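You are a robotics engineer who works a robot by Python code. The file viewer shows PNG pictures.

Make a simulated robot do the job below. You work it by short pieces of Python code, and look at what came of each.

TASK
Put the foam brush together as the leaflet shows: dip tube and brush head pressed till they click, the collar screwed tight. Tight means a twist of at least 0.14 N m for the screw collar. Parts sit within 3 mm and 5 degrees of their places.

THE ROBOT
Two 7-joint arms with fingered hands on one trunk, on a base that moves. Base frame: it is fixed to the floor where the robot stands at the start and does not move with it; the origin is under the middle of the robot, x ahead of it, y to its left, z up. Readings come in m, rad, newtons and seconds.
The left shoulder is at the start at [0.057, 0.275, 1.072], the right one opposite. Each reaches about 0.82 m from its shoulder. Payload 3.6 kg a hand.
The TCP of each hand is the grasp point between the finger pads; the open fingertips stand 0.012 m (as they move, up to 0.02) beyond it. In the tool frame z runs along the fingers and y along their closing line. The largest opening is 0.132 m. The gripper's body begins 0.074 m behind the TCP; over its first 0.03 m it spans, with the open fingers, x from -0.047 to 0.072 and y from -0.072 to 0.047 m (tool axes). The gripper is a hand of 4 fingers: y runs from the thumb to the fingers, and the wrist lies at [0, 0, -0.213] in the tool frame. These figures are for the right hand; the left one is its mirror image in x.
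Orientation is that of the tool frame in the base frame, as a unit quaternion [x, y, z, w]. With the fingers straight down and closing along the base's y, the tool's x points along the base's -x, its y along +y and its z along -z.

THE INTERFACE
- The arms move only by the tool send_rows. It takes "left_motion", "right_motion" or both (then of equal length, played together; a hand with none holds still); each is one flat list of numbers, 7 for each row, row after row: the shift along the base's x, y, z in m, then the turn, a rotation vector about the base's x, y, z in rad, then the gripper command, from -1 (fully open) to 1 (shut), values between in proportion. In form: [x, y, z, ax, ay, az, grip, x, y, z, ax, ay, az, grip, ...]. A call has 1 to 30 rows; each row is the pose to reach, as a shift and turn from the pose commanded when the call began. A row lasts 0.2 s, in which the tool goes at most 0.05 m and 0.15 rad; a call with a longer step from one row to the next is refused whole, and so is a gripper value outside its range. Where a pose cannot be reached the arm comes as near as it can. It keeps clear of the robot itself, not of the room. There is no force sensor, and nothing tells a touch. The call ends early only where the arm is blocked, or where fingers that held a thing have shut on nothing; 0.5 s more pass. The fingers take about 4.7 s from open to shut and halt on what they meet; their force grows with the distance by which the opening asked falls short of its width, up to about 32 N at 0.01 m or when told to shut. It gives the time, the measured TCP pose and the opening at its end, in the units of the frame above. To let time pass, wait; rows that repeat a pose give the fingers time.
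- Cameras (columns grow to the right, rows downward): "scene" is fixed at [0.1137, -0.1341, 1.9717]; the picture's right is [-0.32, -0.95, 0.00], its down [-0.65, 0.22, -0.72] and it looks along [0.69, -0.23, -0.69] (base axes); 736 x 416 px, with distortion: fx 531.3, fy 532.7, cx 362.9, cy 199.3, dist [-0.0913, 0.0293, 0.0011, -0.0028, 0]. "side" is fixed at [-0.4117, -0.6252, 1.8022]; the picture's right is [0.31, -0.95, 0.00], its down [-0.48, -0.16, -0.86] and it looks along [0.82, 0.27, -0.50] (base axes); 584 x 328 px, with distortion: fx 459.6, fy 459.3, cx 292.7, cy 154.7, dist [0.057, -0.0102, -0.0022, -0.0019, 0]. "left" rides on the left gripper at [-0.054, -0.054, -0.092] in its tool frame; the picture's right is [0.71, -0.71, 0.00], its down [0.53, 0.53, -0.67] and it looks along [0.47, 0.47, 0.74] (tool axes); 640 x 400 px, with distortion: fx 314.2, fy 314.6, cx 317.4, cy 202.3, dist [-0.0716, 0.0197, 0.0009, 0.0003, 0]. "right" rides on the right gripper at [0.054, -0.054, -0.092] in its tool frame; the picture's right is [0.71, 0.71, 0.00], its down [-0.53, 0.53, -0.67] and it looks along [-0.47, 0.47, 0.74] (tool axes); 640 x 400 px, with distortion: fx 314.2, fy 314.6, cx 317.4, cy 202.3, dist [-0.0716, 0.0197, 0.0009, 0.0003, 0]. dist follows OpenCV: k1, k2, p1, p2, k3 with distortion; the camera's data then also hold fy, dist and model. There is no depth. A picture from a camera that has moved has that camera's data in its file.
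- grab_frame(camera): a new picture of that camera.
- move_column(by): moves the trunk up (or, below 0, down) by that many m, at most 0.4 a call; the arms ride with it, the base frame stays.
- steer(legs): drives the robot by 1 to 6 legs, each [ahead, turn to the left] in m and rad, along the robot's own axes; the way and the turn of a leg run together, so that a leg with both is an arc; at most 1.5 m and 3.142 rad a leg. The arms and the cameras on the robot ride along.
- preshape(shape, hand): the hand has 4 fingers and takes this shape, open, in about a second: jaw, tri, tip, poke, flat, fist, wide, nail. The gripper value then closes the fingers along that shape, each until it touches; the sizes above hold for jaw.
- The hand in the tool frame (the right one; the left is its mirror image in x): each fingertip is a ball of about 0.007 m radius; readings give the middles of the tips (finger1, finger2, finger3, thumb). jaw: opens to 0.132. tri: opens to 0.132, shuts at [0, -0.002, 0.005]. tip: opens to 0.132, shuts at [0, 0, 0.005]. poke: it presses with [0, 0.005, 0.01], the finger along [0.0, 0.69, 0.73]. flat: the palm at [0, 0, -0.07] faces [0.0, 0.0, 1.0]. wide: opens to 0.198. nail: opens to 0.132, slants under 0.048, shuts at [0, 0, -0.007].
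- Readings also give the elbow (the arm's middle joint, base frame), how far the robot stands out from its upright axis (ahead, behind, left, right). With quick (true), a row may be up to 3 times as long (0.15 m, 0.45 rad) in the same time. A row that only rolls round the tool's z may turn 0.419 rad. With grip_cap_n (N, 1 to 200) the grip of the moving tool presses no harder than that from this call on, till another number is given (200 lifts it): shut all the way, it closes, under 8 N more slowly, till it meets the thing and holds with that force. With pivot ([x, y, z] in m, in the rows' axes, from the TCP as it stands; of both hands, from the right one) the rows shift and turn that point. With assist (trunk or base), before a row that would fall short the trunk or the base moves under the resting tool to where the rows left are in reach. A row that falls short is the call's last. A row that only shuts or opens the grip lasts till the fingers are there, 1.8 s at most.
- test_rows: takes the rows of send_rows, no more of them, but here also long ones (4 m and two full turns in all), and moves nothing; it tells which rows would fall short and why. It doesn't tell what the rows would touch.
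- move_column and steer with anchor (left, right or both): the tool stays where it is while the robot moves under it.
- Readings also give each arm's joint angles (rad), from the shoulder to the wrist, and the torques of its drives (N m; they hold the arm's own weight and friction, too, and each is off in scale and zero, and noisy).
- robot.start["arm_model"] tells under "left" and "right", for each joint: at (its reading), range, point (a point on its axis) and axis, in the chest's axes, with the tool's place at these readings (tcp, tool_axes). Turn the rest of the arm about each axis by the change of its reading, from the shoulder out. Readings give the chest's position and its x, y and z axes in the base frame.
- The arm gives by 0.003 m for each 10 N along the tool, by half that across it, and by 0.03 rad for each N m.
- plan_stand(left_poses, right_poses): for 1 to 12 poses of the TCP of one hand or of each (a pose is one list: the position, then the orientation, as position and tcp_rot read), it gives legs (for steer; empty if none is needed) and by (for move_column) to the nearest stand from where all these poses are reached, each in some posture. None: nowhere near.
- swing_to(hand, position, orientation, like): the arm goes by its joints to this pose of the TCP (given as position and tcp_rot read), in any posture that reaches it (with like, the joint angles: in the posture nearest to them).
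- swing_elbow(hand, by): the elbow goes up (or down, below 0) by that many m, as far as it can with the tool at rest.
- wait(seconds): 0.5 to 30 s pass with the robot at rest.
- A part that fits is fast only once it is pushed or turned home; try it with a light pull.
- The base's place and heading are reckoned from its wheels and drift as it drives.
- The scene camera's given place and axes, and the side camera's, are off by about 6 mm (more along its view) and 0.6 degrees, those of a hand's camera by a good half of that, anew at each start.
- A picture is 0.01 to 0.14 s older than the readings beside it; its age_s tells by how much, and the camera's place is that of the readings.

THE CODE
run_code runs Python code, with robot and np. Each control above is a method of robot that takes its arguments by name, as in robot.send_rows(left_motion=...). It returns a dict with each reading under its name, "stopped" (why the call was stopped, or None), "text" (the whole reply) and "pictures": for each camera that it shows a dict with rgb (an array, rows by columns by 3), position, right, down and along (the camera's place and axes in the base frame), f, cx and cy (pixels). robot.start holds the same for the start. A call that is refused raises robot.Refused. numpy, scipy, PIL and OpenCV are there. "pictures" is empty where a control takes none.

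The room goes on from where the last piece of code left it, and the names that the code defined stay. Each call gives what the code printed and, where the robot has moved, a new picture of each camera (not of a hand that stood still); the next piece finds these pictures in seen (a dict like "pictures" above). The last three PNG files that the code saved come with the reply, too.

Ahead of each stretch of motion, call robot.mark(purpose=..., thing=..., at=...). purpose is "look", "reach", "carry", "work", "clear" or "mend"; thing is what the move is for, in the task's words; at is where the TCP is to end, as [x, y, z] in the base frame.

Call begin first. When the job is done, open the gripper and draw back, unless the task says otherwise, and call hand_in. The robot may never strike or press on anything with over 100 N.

Request:
begin()

```text
The code runs in /workdir/runs/start0.
t: 0.0
left_position: [0.4284, 0.1586, 1.0813]
left_tcp_rot: [0.001, 1.0, 0.0, 0.0]
left_width: 0.1319
left_shape: jaw
left_fingertips: [[-0.0733, 0.0, 0.0057], [0.0007, 0.0729, 0.0049], [0.0727, 0.0001, 0.0049], [-0.0005, -0.0729, 0.0049]]
left_joint angles: [1.852, 0.92, -1.019, 1.66, -1.178, 1.929, -0.312]
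left_joint torques: [13.07, 3.85, 4.29, 1.61, 0.01, -0.16, -0.02]
left_elbow: [0.3203, 0.4039, 1.1871]
right_position: [0.3951, -0.2768, 1.1124]
right_tcp_rot: [0.0, 1.0, 0.0, -0.001]
right_width: 0.1316
right_shape: jaw
right_fingertips: [[0.0721, 0.0, 0.0056], [0.0004, 0.0714, 0.0049], [-0.072, 0.0003, 0.0043], [0.0002, -0.0731, 0.0048]]
right_joint angles: [1.868, 1.285, -1.03, 1.778, -1.056, 1.984, 2.634]
right_joint torques: [11.36, 2.72, 4.27, -2.53, 0.04, 0.0, -0.17]
right_elbow: [0.2493, -0.4868, 1.1956]
trunk travel left (down, up): [-0.326, 0.35]
robot x, y, heading: [0.0011, -0.0015, 0.003]
stands out: [0.509, 0.25, 0.472, 0.557]
chest position: [0.0166, 0.0009, 1.0488]
chest axes: [[0.9969, -0.0001, -0.0781], [0.0001, 1.0, 0.0], [0.0781, 0.0, 0.9969]]
at 0 s; pictures: scene, right, left, side
```

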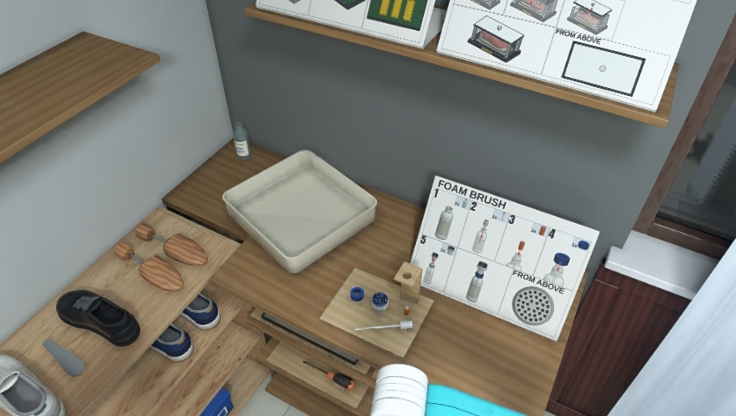

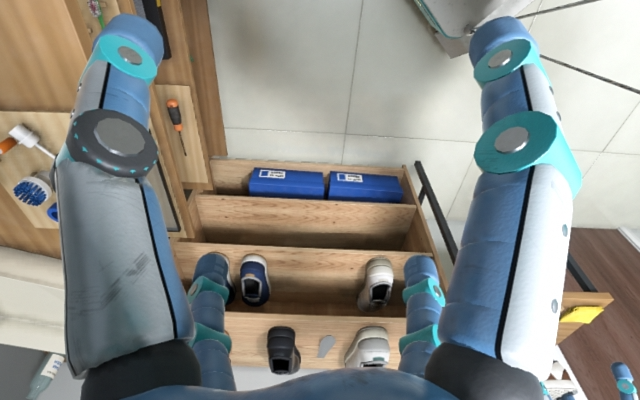

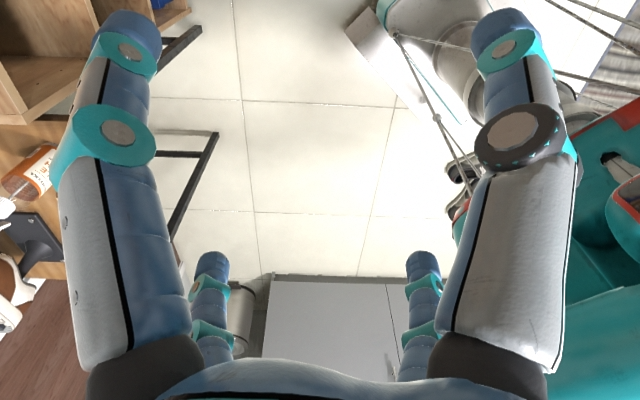

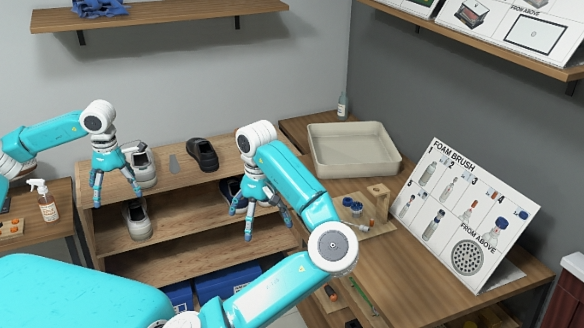

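```python
import cv2, numpy as np
from PIL import Image
print(robot.start.keys())
print(robot.start['arm_model'])
P=robot.start['pictures']
for k in P: print(k,{a:b for a,b in P[k].items() if a!='rgb'})
def crop(im,x0,y0,x1,y1,s,name):
    c=np.asarray(im)[y0:y1,x0:x1]
    c=cv2.resize(c,None,fx=s,fy=s,interpolation=cv2.INTER_CUBIC)
    Image.fromarray(c).save(name)
crop(P['scene']['rgb'],405,165,610,345,6,'a.png')
crop(P['scene']['rgb'],310,245,450,365,8,'b.png')
crop(P['side']['rgb'],320,130,550,300,5,'c.png')
```

```text
dict_keys(['stopped', 'text', 't', 'left_position', 'left_tcp_rot', 'left_width', 'left_shape', 'left_fingertips', 'left_joint angles', 'left_joint torques', 'left_elbow', 'right_position', 'right_tcp_rot', 'right_width', 'right_shape', 'right_fingertips', 'right_joint angles', 'right_joint torques', 'right_elbow', 'trunk travel left (down, up)', 'robot x, y, heading', 'stands out', 'chest position', 'chest axes', 'pictures', 'arm_model'])
{'left': {'at': [1.85232, 0.92049, -1.01962, 1.65963, -1.17775, 1.92824, -0.31154], 'range': [[-1.15192, 2.96706], [-0.40143, 2.56563], [-2.56563, 2.56563], [0.03491, 2.51327], [-2.86234, 2.86234], [-2.00713, 2.00713], [-3.00197, 3.00197]], 'point': [[0.0189, 0.2146, 0.0014], [0.0382, 0.275, 0.026], [0.1113, 0.3208, 0.0624], [0.2915, 0.4027, 0.1591], [0.339, 0.3325, 0.2057], [0.3898, 0.1579, 0.2784], [0.3941, 0.1579, 0.2236]], 'axis': [[0.0003, -0.9553, -0.2955], [-0.2787, -0.2839, 0.9175], [-0.7812, -0.4887, -0.3885], [0.5299, -0.1901, -0.8265], [-0.2594, 0.8915, -0.3714], [0.9488, 0.3071, 0.0744], [-0.0782, 0.0002, 0.9969]], 'slides': [False, False, False, False, False, False, False], 'tcp': [0.4064, 0.1579, 0.0662], 'tool_axes': [[-0.9969, -0.0006, -0.0782], [-0.0006, 1.0, -0.0003], [0.0782, -0.0002, -0.9969]]},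 'right': {'at': [1.8668, 1.28491, -1.02974, 1.77832, -1.0554, 1.98514, 2.63405], 'range': [[-1.15192, 2.96706], [-0.40143, 2.56563], [-2.56563, 2.56563], [0.03491, 2.51327], [-2.86234, 2.86234], [-2.00713, 2.00713], [-3.00197, 3.00197]], 'point': [[0.0189, -0.2146, 0.0014], [0.0381, -0.2749, 0.0263], [0.0876, -0.345, 0.0638], [0.2185, -0.4892, 0.1668], [0.2748, -0.4328, 0.2216], [0.3555, -0.2762, 0.307], [0.3598, -0.2762, 0.2522]], 'axis': [[-0.0003, -0.9553, 0.2955], [0.2925, -0.2827, -0.9135], [0.5285, -0.7484, 0.4008], [-0.6612, -0.0667, 0.7473], [0.4122, 0.8, 0.4361], [-0.8713, 0.486, -0.068], [0.0779, 0.0, -0.997]], 'slides': [False, False, False, False, False, False, False], 'tcp': [0.3721, -0.2762, 0.0947], 'tool_axes': [[-0.997, 0.0, -0.0779], [0.0, 1.0, 0.0], [0.0779, 0.0, -0.997]]}}
scene {'position': array([ 0.1137, -0.1341,  1.9717]), 'right': array([-0.3195, -0.9476,  0.    ]), 'down': array([-0.6538,  0.2205, -0.7238]), 'along': array([ 0.6859, -0.2313, -0.69  ]), 'f': 531.3, 'cx': 362.9, 'cy': 199.3, 'fy': 532.7, 'dist': array([-0.0913,  0.0293,  0.0011, -0.0028,  0.    ]), 'model': 'radial', 'age_s': 0.06}
right {'position': array([ 0.343 , -0.3308,  1.204 ]), 'right': array([-0.7069,  0.7073,  0.0018]), 'down': array([0.5269, 0.525 , 0.6684]), 'along': array([ 0.4718,  0.4735, -0.7438]), 'f': 314.2, 'cx': 317.4, 'cy': 202.3, 'fy': 314.6, 'dist': array([-0.0716,  0.0197,  0.0009,  0.0003,  0.    ]), 'model': 'radial', 'age_s': 0.051}
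left {'position': array([0.4813, 0.1039, 1.1719]), 'right': array([-7.065e-01, -7.077e-01,  5.000e-04]), 'down': array([-0.5257,  0.5254,  0.6691]), 'along': array([-0.4738,  0.4725, -0.7432]), 'f': 314.2, 'cx': 317.4, 'cy': 202.3, 'fy': 314.6, 'dist': array([-0.0716,  0.0197,  0.0009,  0.0003,  0.    ]), 'model': 'radial', 'age_s': 0.033}
side {'position': array([-0.4117, -0.6252,  1.8022]), 'right': array([ 0.3104, -0.9506,  0.    ]), 'down': array([-0.4792, -0.1565, -0.8636]), 'along': array([ 0.821 ,  0.268 , -0.5041]), 'f': 459.6, 'cx': 292.7, 'cy': 154.7, 'fy': 459.3, 'dist': array([ 0.057 , -0.0102, -0.0022, -0.0019,  0.    ]), 'model': 'radial', 'age_s': 0.095}
at 0 s; pictures: a.png, b.png, c.png
```

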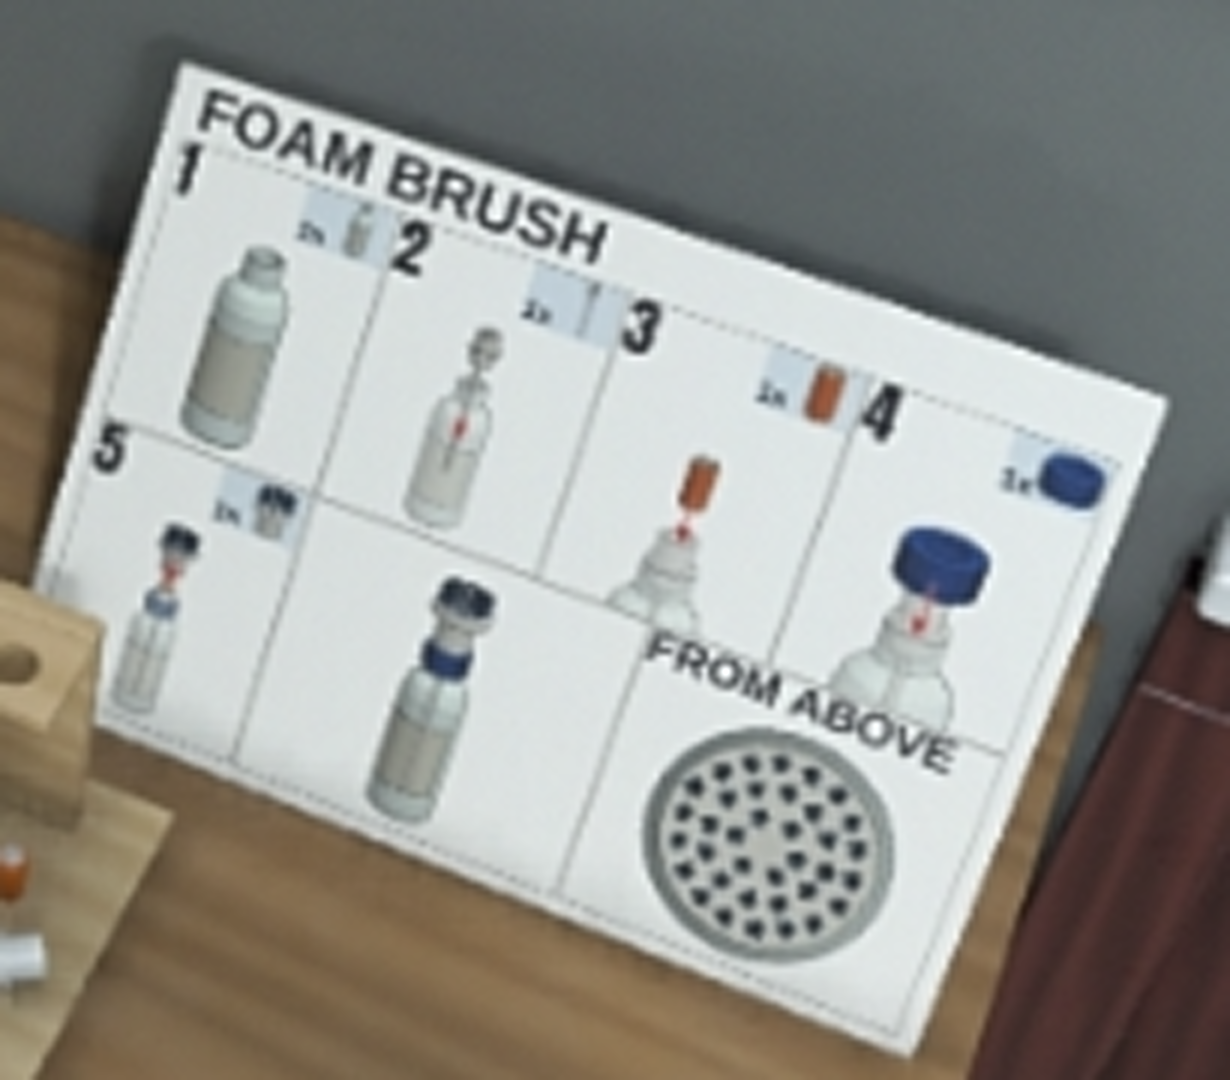

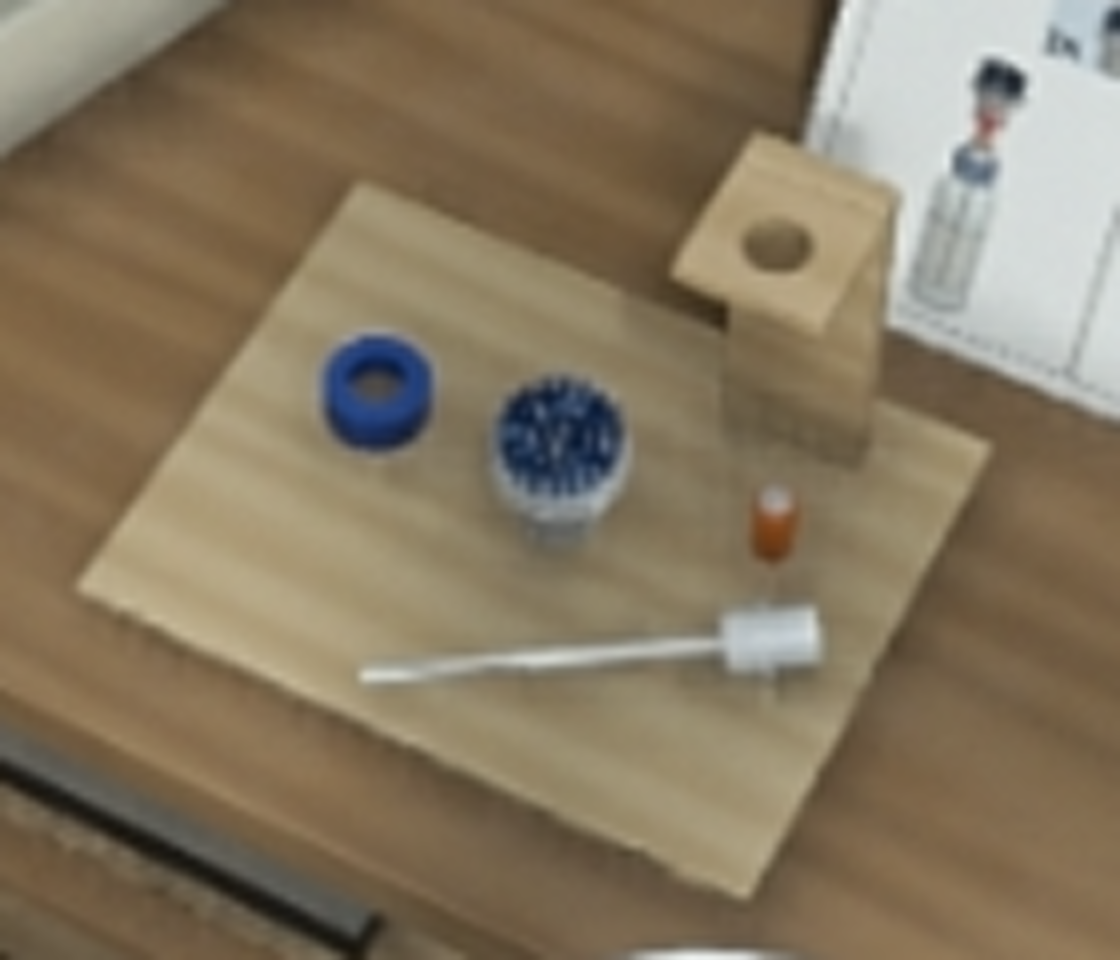

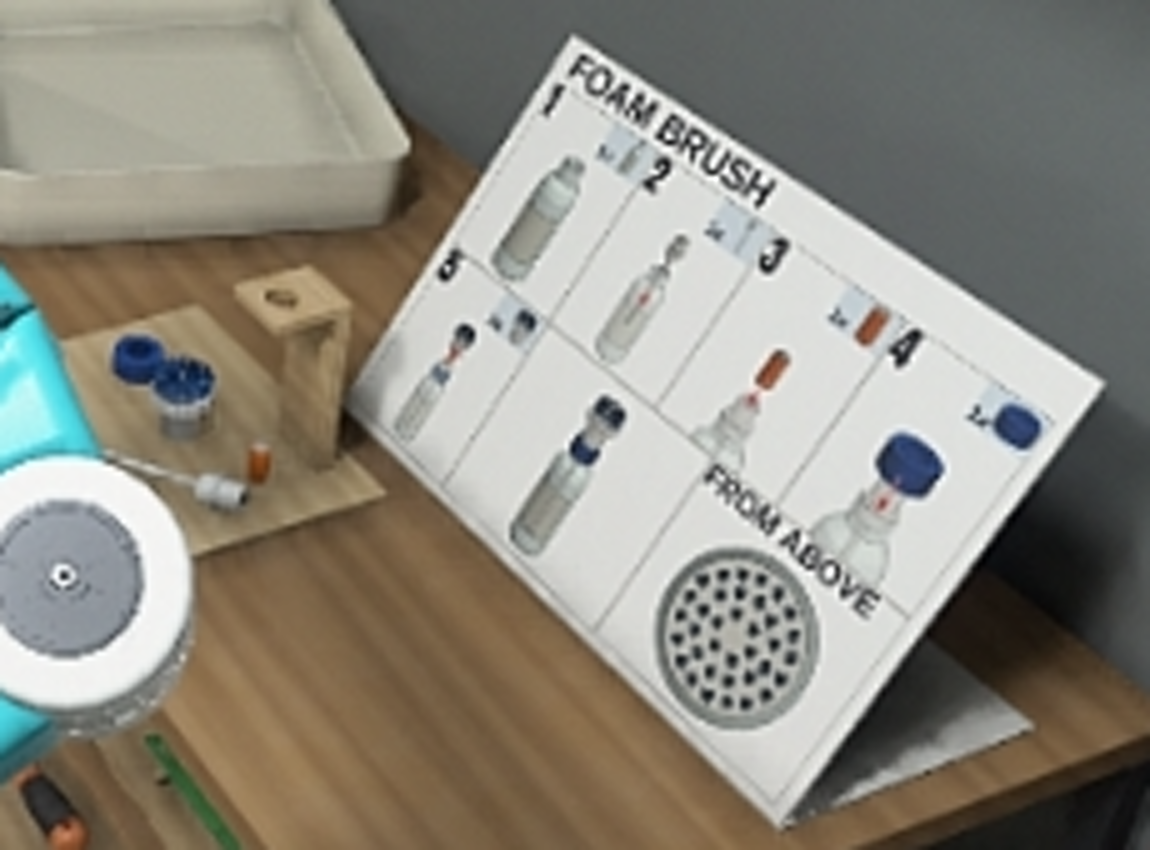

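```python
crop(P['scene']['rgb'],150,100,400,300,5,'a.png')
crop(P['side']['rgb'],0,0,584,328,2.6,'b.png')
crop(P['scene']['rgb'],0,0,736,416,2.2,'c.png')
```

```text
at 0 s; pictures: a.png, b.png, c.png
```

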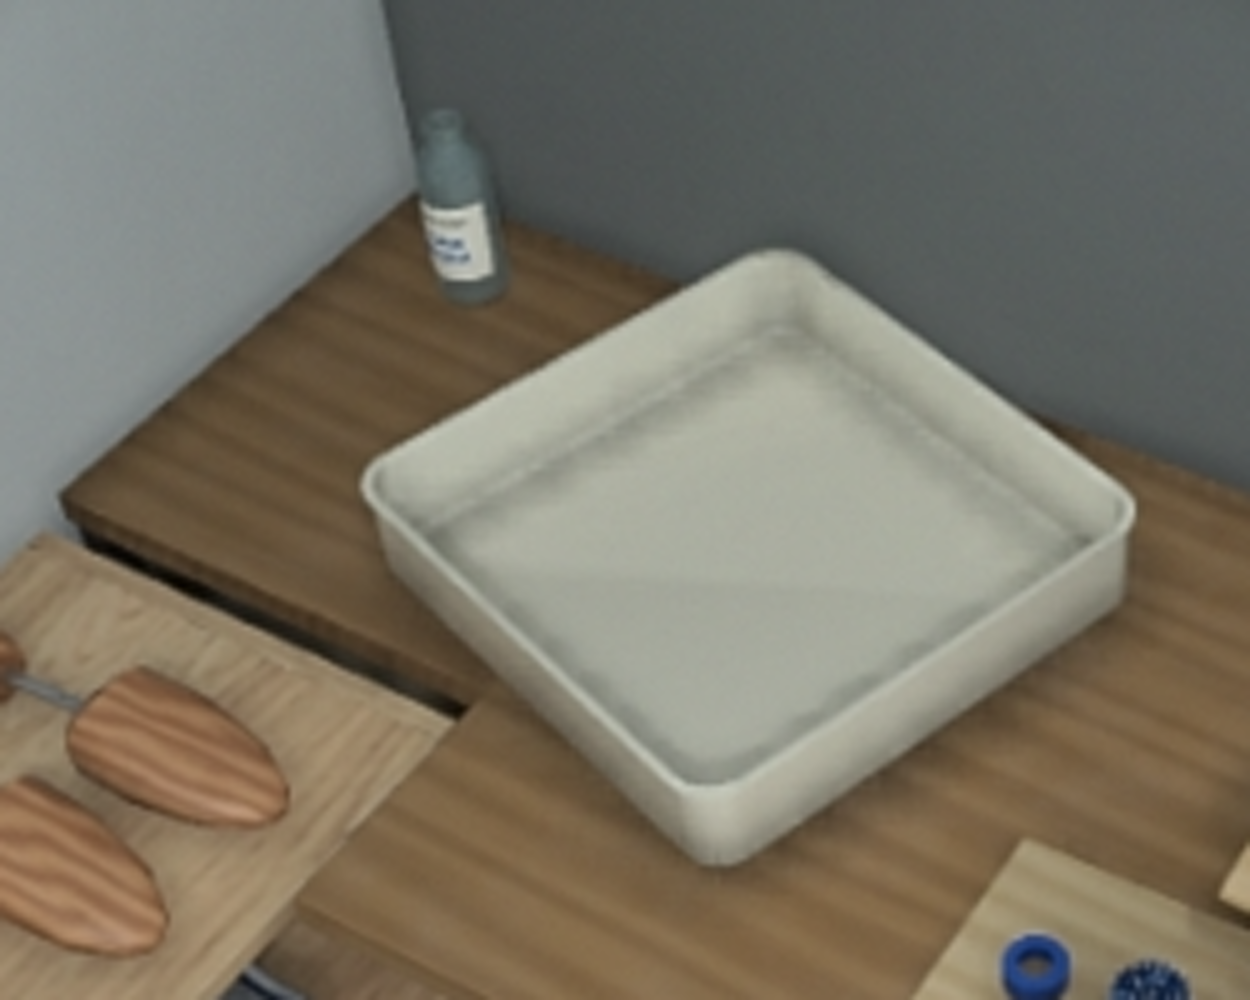

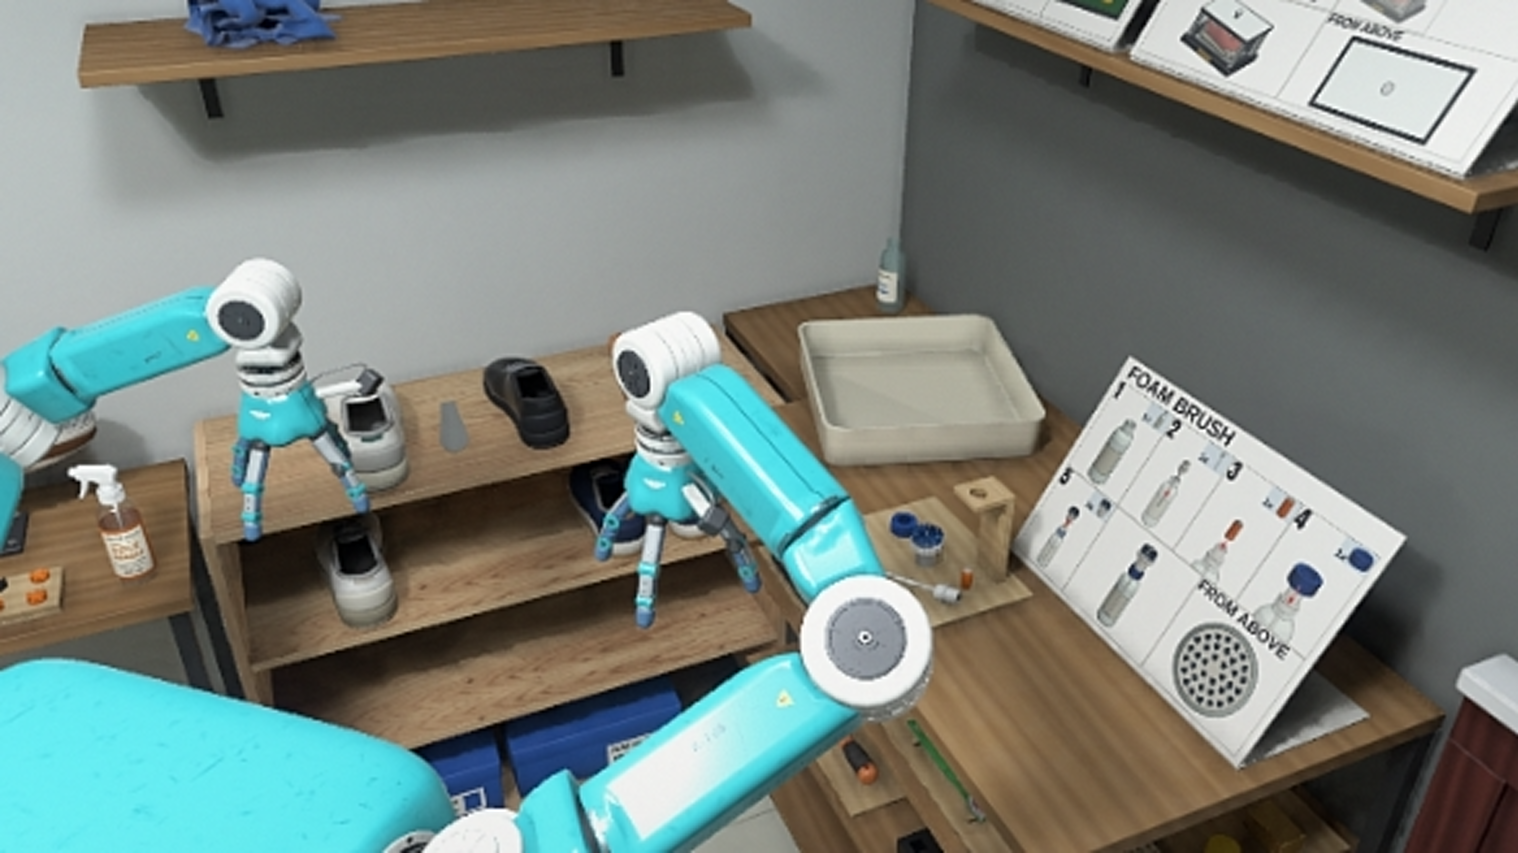

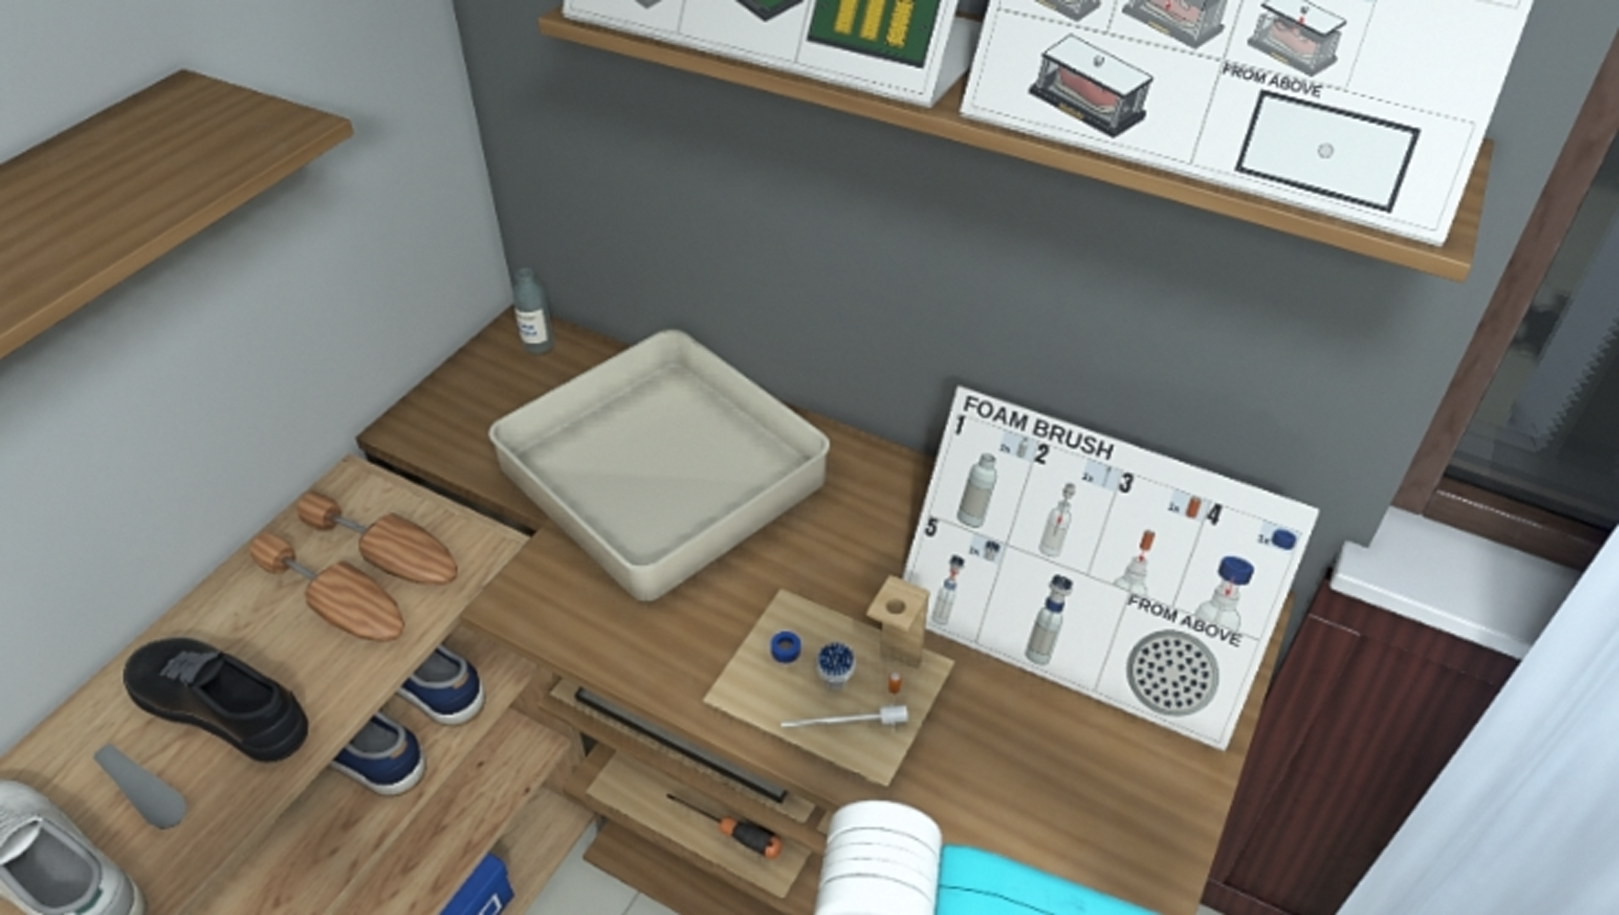

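```python
from scipy.spatial.transform import Rotation as Rot
np.set_printoptions(precision=4,suppress=True,linewidth=160)
def K(c): return np.array([[c['f'],0,c['cx']],[0,c.get('fy',c['f']),c['cy']],[0,0,1.]])
def Rc(c):
    M=np.array([c['right'],c['down'],c['along']],float).T
    u,s,vt=np.linalg.svd(M); return u@vt
def ray(c,u,v):
    p=cv2.undistortPointsIter(np.array([[[u,v]]],float),K(c),np.array(c['dist'],float),None,None,(3,50,1e-9))[0,0]
    d=Rc(c)@np.array([p[0],p[1],1.]); return np.array(c['position'],float),d/np.linalg.norm(d)
def proj(c,X):
    X=np.atleast_2d(np.array(X,float)); Y=(X-c['position'])@Rc(c)
    p,_=cv2.projectPoints(Y,np.zeros(3),np.zeros(3),K(c),np.array(c['dist'],float)); return p[:,0,:]
def onz(c,u,v,z):
    o,d=ray(c,u,v); return o+d*(z-o[2])/d[2]
def tri(*obs):
    A=np.zeros((3,3));b=np.zeros(3);rs=[]
    for c,u,v in obs:
        o,d=ray(c,u,v);M=np.eye(3)-np.outer(d,d);A+=M;b+=M@o;rs.append((o,M))
    X=np.linalg.solve(A,b); return X,[round(float(np.linalg.norm(M@(X-o))),4) for o,M in rs]
S=P['scene'];D=P['side'];R0=P['right']
def px(x,y,x0,y0,s): return (x0+(x+.5)/s-.5,y0+(y+.5)/s-.5)
sb=lambda x,y:(S,)+px(x,y,310,245,8)
dc=lambda x,y:(D,)+px(x,y,320,130,5)
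sc=lambda x,y:(S,)+px(x,y,0,0,2.2)
db=lambda x,y:(D,)+px(x,y,0,0,2.6)
sa=lambda x,y:(S,)+px(x,y,150,100,5)
pts={'board far-left':(sb(362,182),dc(195,306)),'board far-right':(sb(992,444),dc(385,491)),
'hole':(sb(777,244),dc(282,297)),'collar':(sb(377,378),dc(138,348)),'brush':(sb(561,435),dc(185,375)),'orange top':(sb(776,498),dc(260,447)),
'pump':(sb(770,638),dc(222,492)),'bottle top':(sa(441,120),db(893,241)),'bottle bot':(sa(476,283),db(890,305)),
'leaf TL':(sc(959,386),db(1131,356)),'leaf TR':(sc(1318,510),db(1406,537)),'leaf BR':(sc(1225,748),db(1238,767)),
'tray near':(sa(712,795),db(822,430)),'tray left':(sa(365,482),db(800,322)),'tray far':(sa(780,252),db(985,315)),'tray right':(sa(1133,510),db(1045,418)),
'tbl far left front':(sa(60,497),db(724,315)),'tbl right back':(sc(1292,595),db(1443,716))}
for k,v in pts.items(): print(k,*tri(*v))
```

```text
board far-left [ 1.0161 -0.4165  0.8126] [0.0035, 0.0035]
board far-right [ 0.8423 -0.5792  0.8129] [0.0026, 0.0026]
hole [ 0.8477 -0.4965  0.9479] [0.0037, 0.0037]
collar [ 0.9209 -0.3915  0.833 ] [0.0044, 0.0044]
brush [ 0.8627 -0.4347  0.8595] [0.005, 0.005]
orange top [ 0.8296 -0.4953  0.8387] [0.0028, 0.0028]
pump [ 0.7884 -0.4777  0.8276] [0.0033, 0.0033]
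bottle top [ 1.6359 -0.2077  0.9343] [0.0075, 0.0075]
bottle bot [ 1.6159 -0.2112  0.8109] [0.0102, 0.0102]
leaf TL [ 1.0449 -0.6511  1.0654] [0.0046, 0.0046]
leaf TR [ 0.735  -0.9383  1.0625] [0.002, 0.002]
leaf BR [ 0.6301 -0.8268  0.8044] [0.0001, 0.0001]
tray near [ 1.0376 -0.2461  0.8843] [0.0013, 0.0013]
tray left [ 1.3499 -0.111   0.8863] [0.009, 0.009]
tray far [ 1.5024 -0.4049  0.8723] [0.0087, 0.0087]
tray right [ 1.2004 -0.5463  0.8623] [0.0061, 0.0061]
tbl far left front [1.4952 0.0815 0.8026] [0.0101, 0.0101]
tbl right back [ 0.8062 -1.0526  0.785 ] [0.0005, 0.0005]
at 0 s; pictures: none, as the robot has not moved
```

```python
def topview(c,z,x0,x1,y0,y1,s,name=None,grid=0.1):
    W=int((y1-y0)*s);H=int((x1-x0)*s)
    jj,ii=np.meshgrid(np.arange(W),np.arange(H))
    X=np.stack([x1-ii/s,y1-jj/s,np.full(ii.shape,z)],-1).reshape(-1,3)
    Y=(X-c['position'])@Rc(c)
    x=Y[:,0]/Y[:,2];y=Y[:,1]/Y[:,2];r2=x*x+y*y;k1,k2,p1,p2,k3=c['dist']
    f=1+k1*r2+k2*r2*r2
    u=(x*f+2*p1*x*y+p2*(r2+2*x*x))*c['f']+c['cx'];v=(y*f+p1*(r2+2*y*y)+2*p2*x*y)*c['fy']+c['cy']
    bad=(Y[:,2]<=0)|(r2>2.2);u[bad]=-9;v[bad]=-9
    im=cv2.remap(np.asarray(c['rgb']),u.reshape(H,W).astype('f4'),v.reshape(H,W).astype('f4'),cv2.INTER_CUBIC)
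    if grid:
        ov=im.copy()
        for gx in np.arange(np.ceil(x0/grid),x1/grid+1e-6)*grid:
            i=int(round((x1-gx)*s));cv2.line(ov,(0,i),(W,i),(255,255,0),1);cv2.putText(im,'%.2f'%gx,(2,i-2),0,.45,(255,0,0),1);cv2.putText(ov,'%.2f'%gx,(2,i-2),0,.45,(255,0,0),1)
        for gy in np.arange(np.ceil(y0/grid),y1/grid+1e-6)*grid:
            j=int(round((y1-gy)*s));cv2.line(ov,(j,0),(j,H),(255,255,0),1);cv2.putText(im,'%.2f'%gy,(j+2,12),0,.45,(255,0,0),1);cv2.putText(ov,'%.2f'%gy,(j+2,12),0,.45,(255,0,0),1)
        im=cv2.addWeighted(ov,.35,im,.65,0)
    if name: Image.fromarray(im).save(name)
    return im
topview(S,0.80,0,1.9,-1.2,0.8,600,'a.png')
topview(D,0.80,-0.3,1.9,-1.2,1.3,500,'b.png')
topview(R0,0.0,-0.5,1.7,-1.2,1.3,500,'c.png');
```

```text
at 0 s; pictures: a.png, b.png, c.png
```

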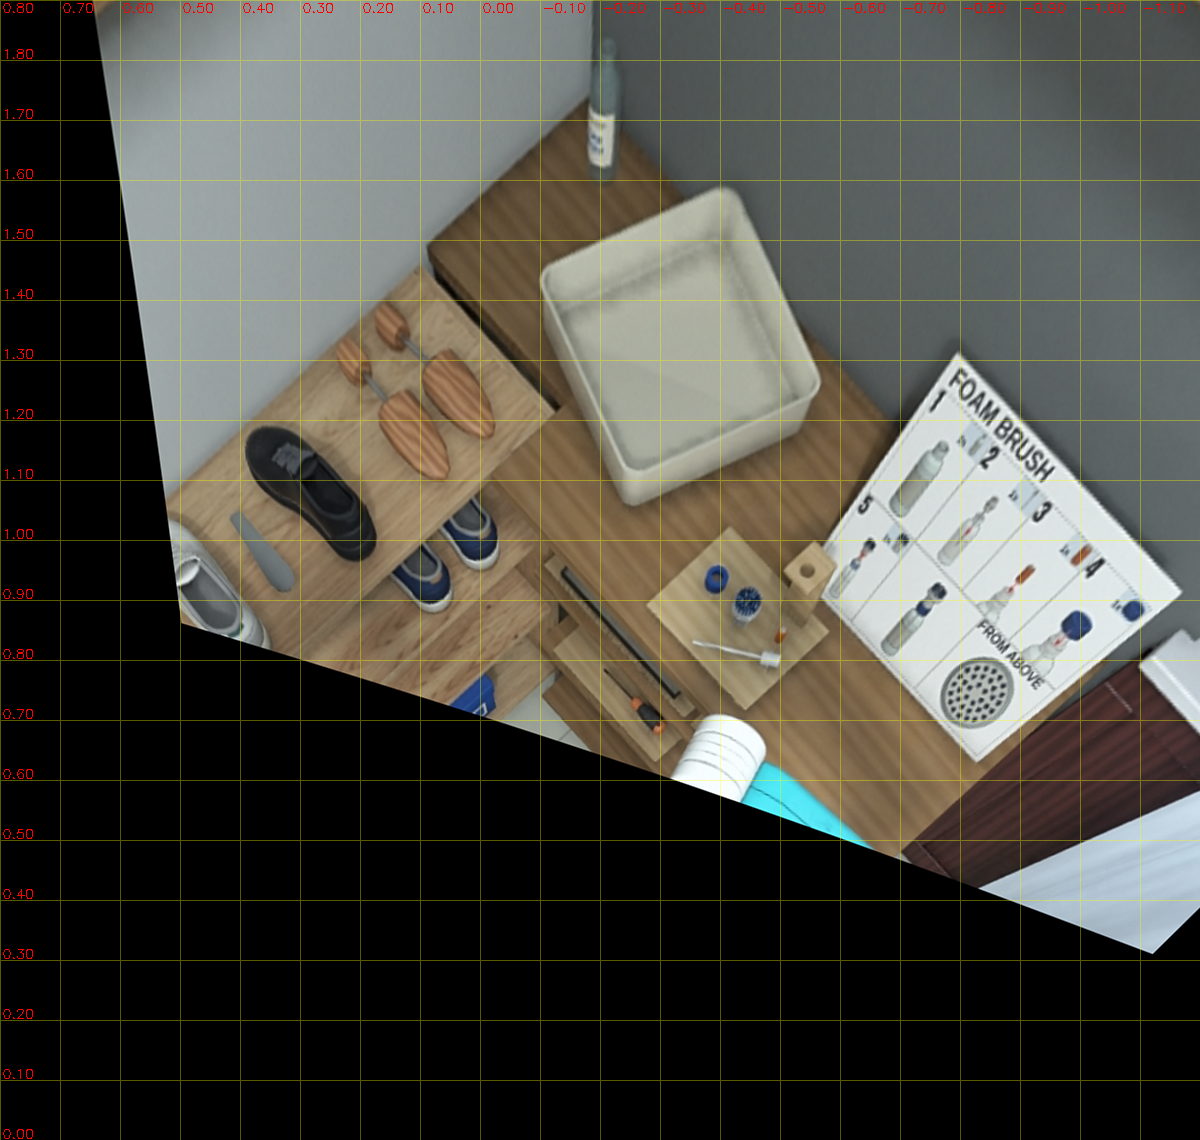

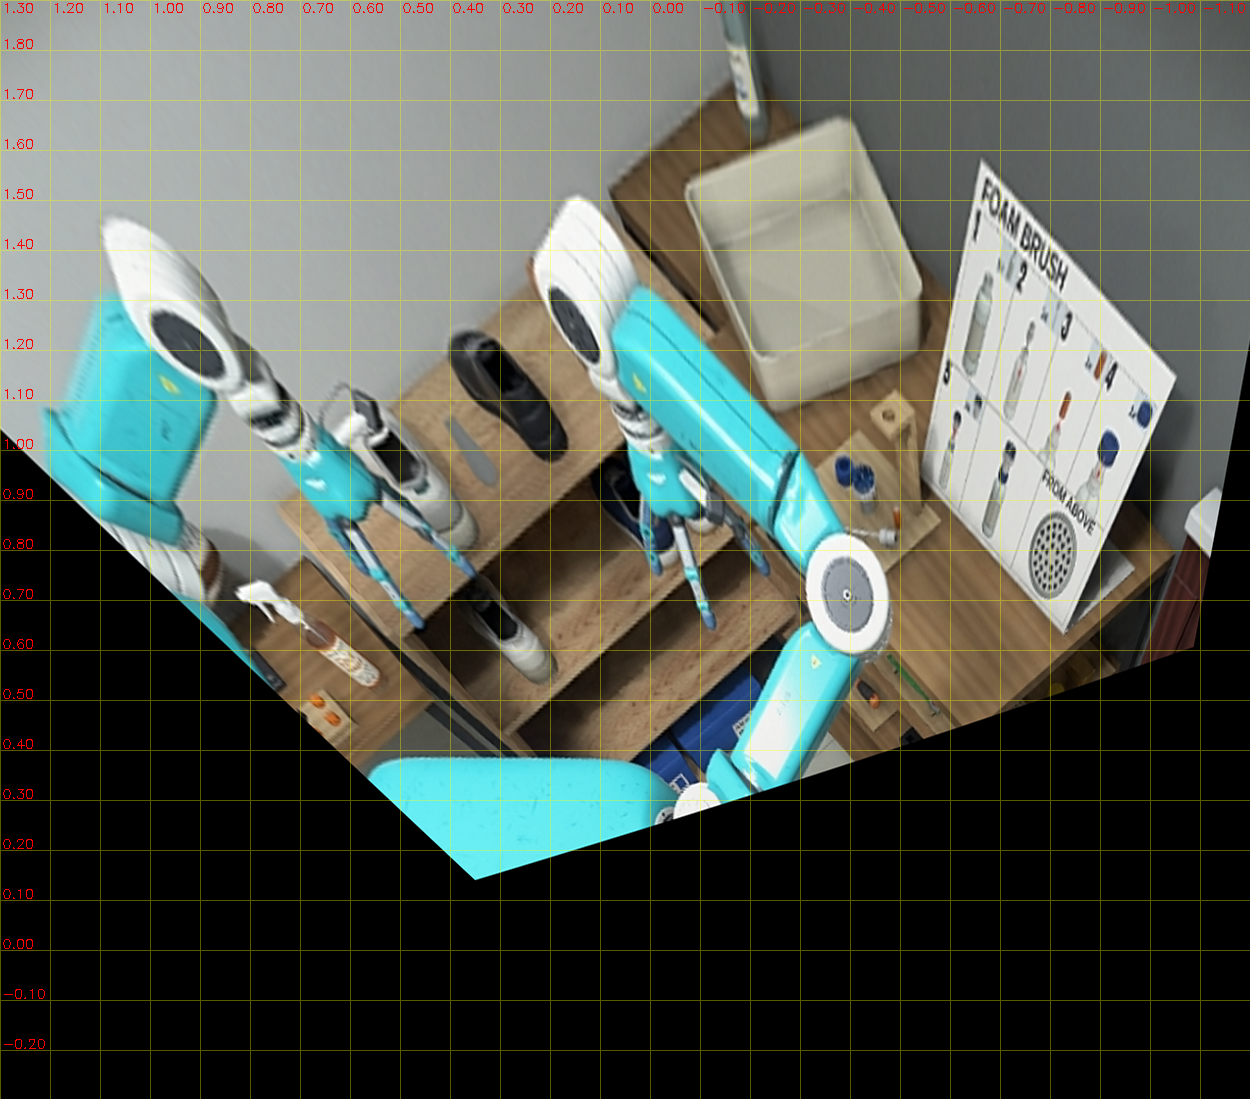

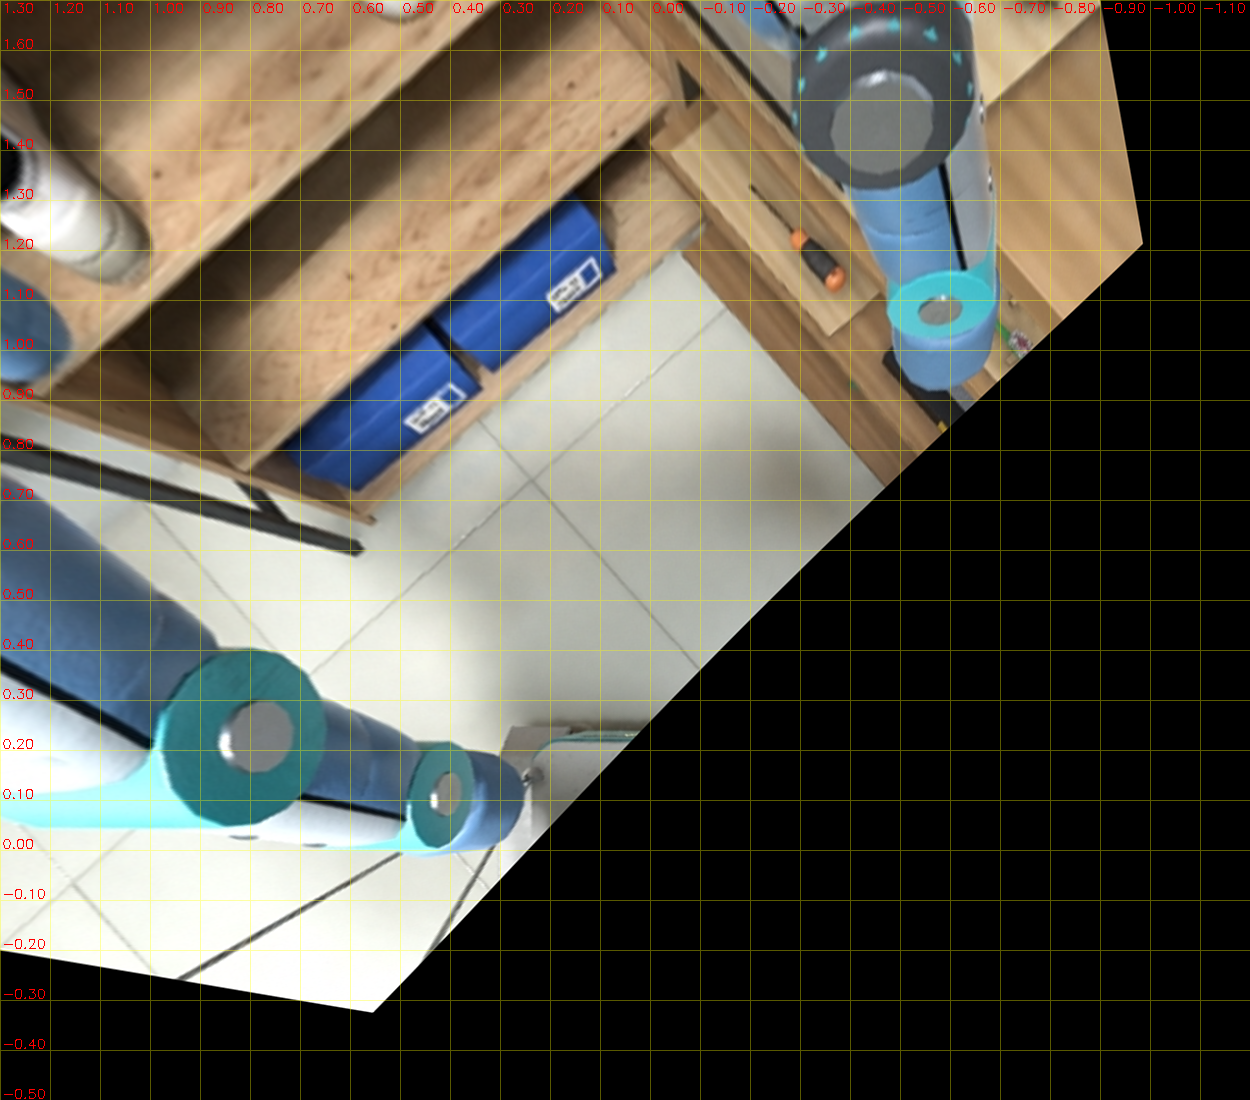

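```python
def ori(az,pitch,roll=0):
    # tool z heading az (deg), pitched down by pitch; roll 0: tool y horizontal (to the left of heading)
    a=np.radians(az);p=np.radians(pitch)
    z=np.array([np.cos(a)*np.cos(p),np.sin(a)*np.cos(p),-np.sin(p)])
    y=np.array([-np.sin(a),np.cos(a),0]);x=np.cross(y,z)
    return Rot.from_matrix(np.array([x,y,z]).T)*Rot.from_euler('z',roll,degrees=True)
def pose(p,R): return [float(v) for v in list(p)+list(R.as_quat())]
for az,pt in [(-25,15),(-20,30),(-20,45),(-10,20),(-20,60),(-20,90)]:
    for h in ('left','right'):
        try:
            r=robot.plan_stand(**{h+'_poses':[pose([1.62,-0.205,0.88],ori(az,pt,45))]})
            print(az,pt,h,r['text'])
        except Exception as e: print(e)
crop(P['left']['rgb'],0,0,640,400,2,'a.png')
crop(P['right']['rgb'],0,60,220,400,4,'b.png')
topview(P['left'],0.0,-1.2,1.0,-1.0,1.5,450,'c.png');
```

```text
-25 15 left legs: [[0.0, -0.11], [0.6792, 0.0], [0.0, -0.937]]
by: -0.2
-25 15 right legs: [[0.0, -0.11], [0.6792, 0.0], [0.0, 1.157]]
by: -0.1
-20 30 left legs: [[0.0, -0.11], [0.6792, 0.0], [0.0, -0.937]]
by: -0.1
-20 30 right legs: [[0.0, -0.11], [0.6792, 0.0], [0.0, 1.157]]
by: -0.1
-20 45 left legs: [[0.0, -0.11], [0.6792, 0.0], [0.0, -0.937]]
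by: -0.1
-20 45 right legs: [[0.0, -0.11], [0.6792, 0.0], [0.0, 1.157]]
by: -0.1
-10 20 left legs: [[0.0, -0.11], [0.6792, 0.0], [0.0, -0.937]]
by: -0.2
-10 20 right legs: [[0.675, 0.0], [0.0, 1.047]]
by: -0.1
-20 60 left legs: None
by: None
-20 60 right legs: None
by: None
-20 90 left legs: None
by: None
-20 90 right legs: None
by: None
at 0 s; pictures: scene, side, a.png, b.png, c.png
```

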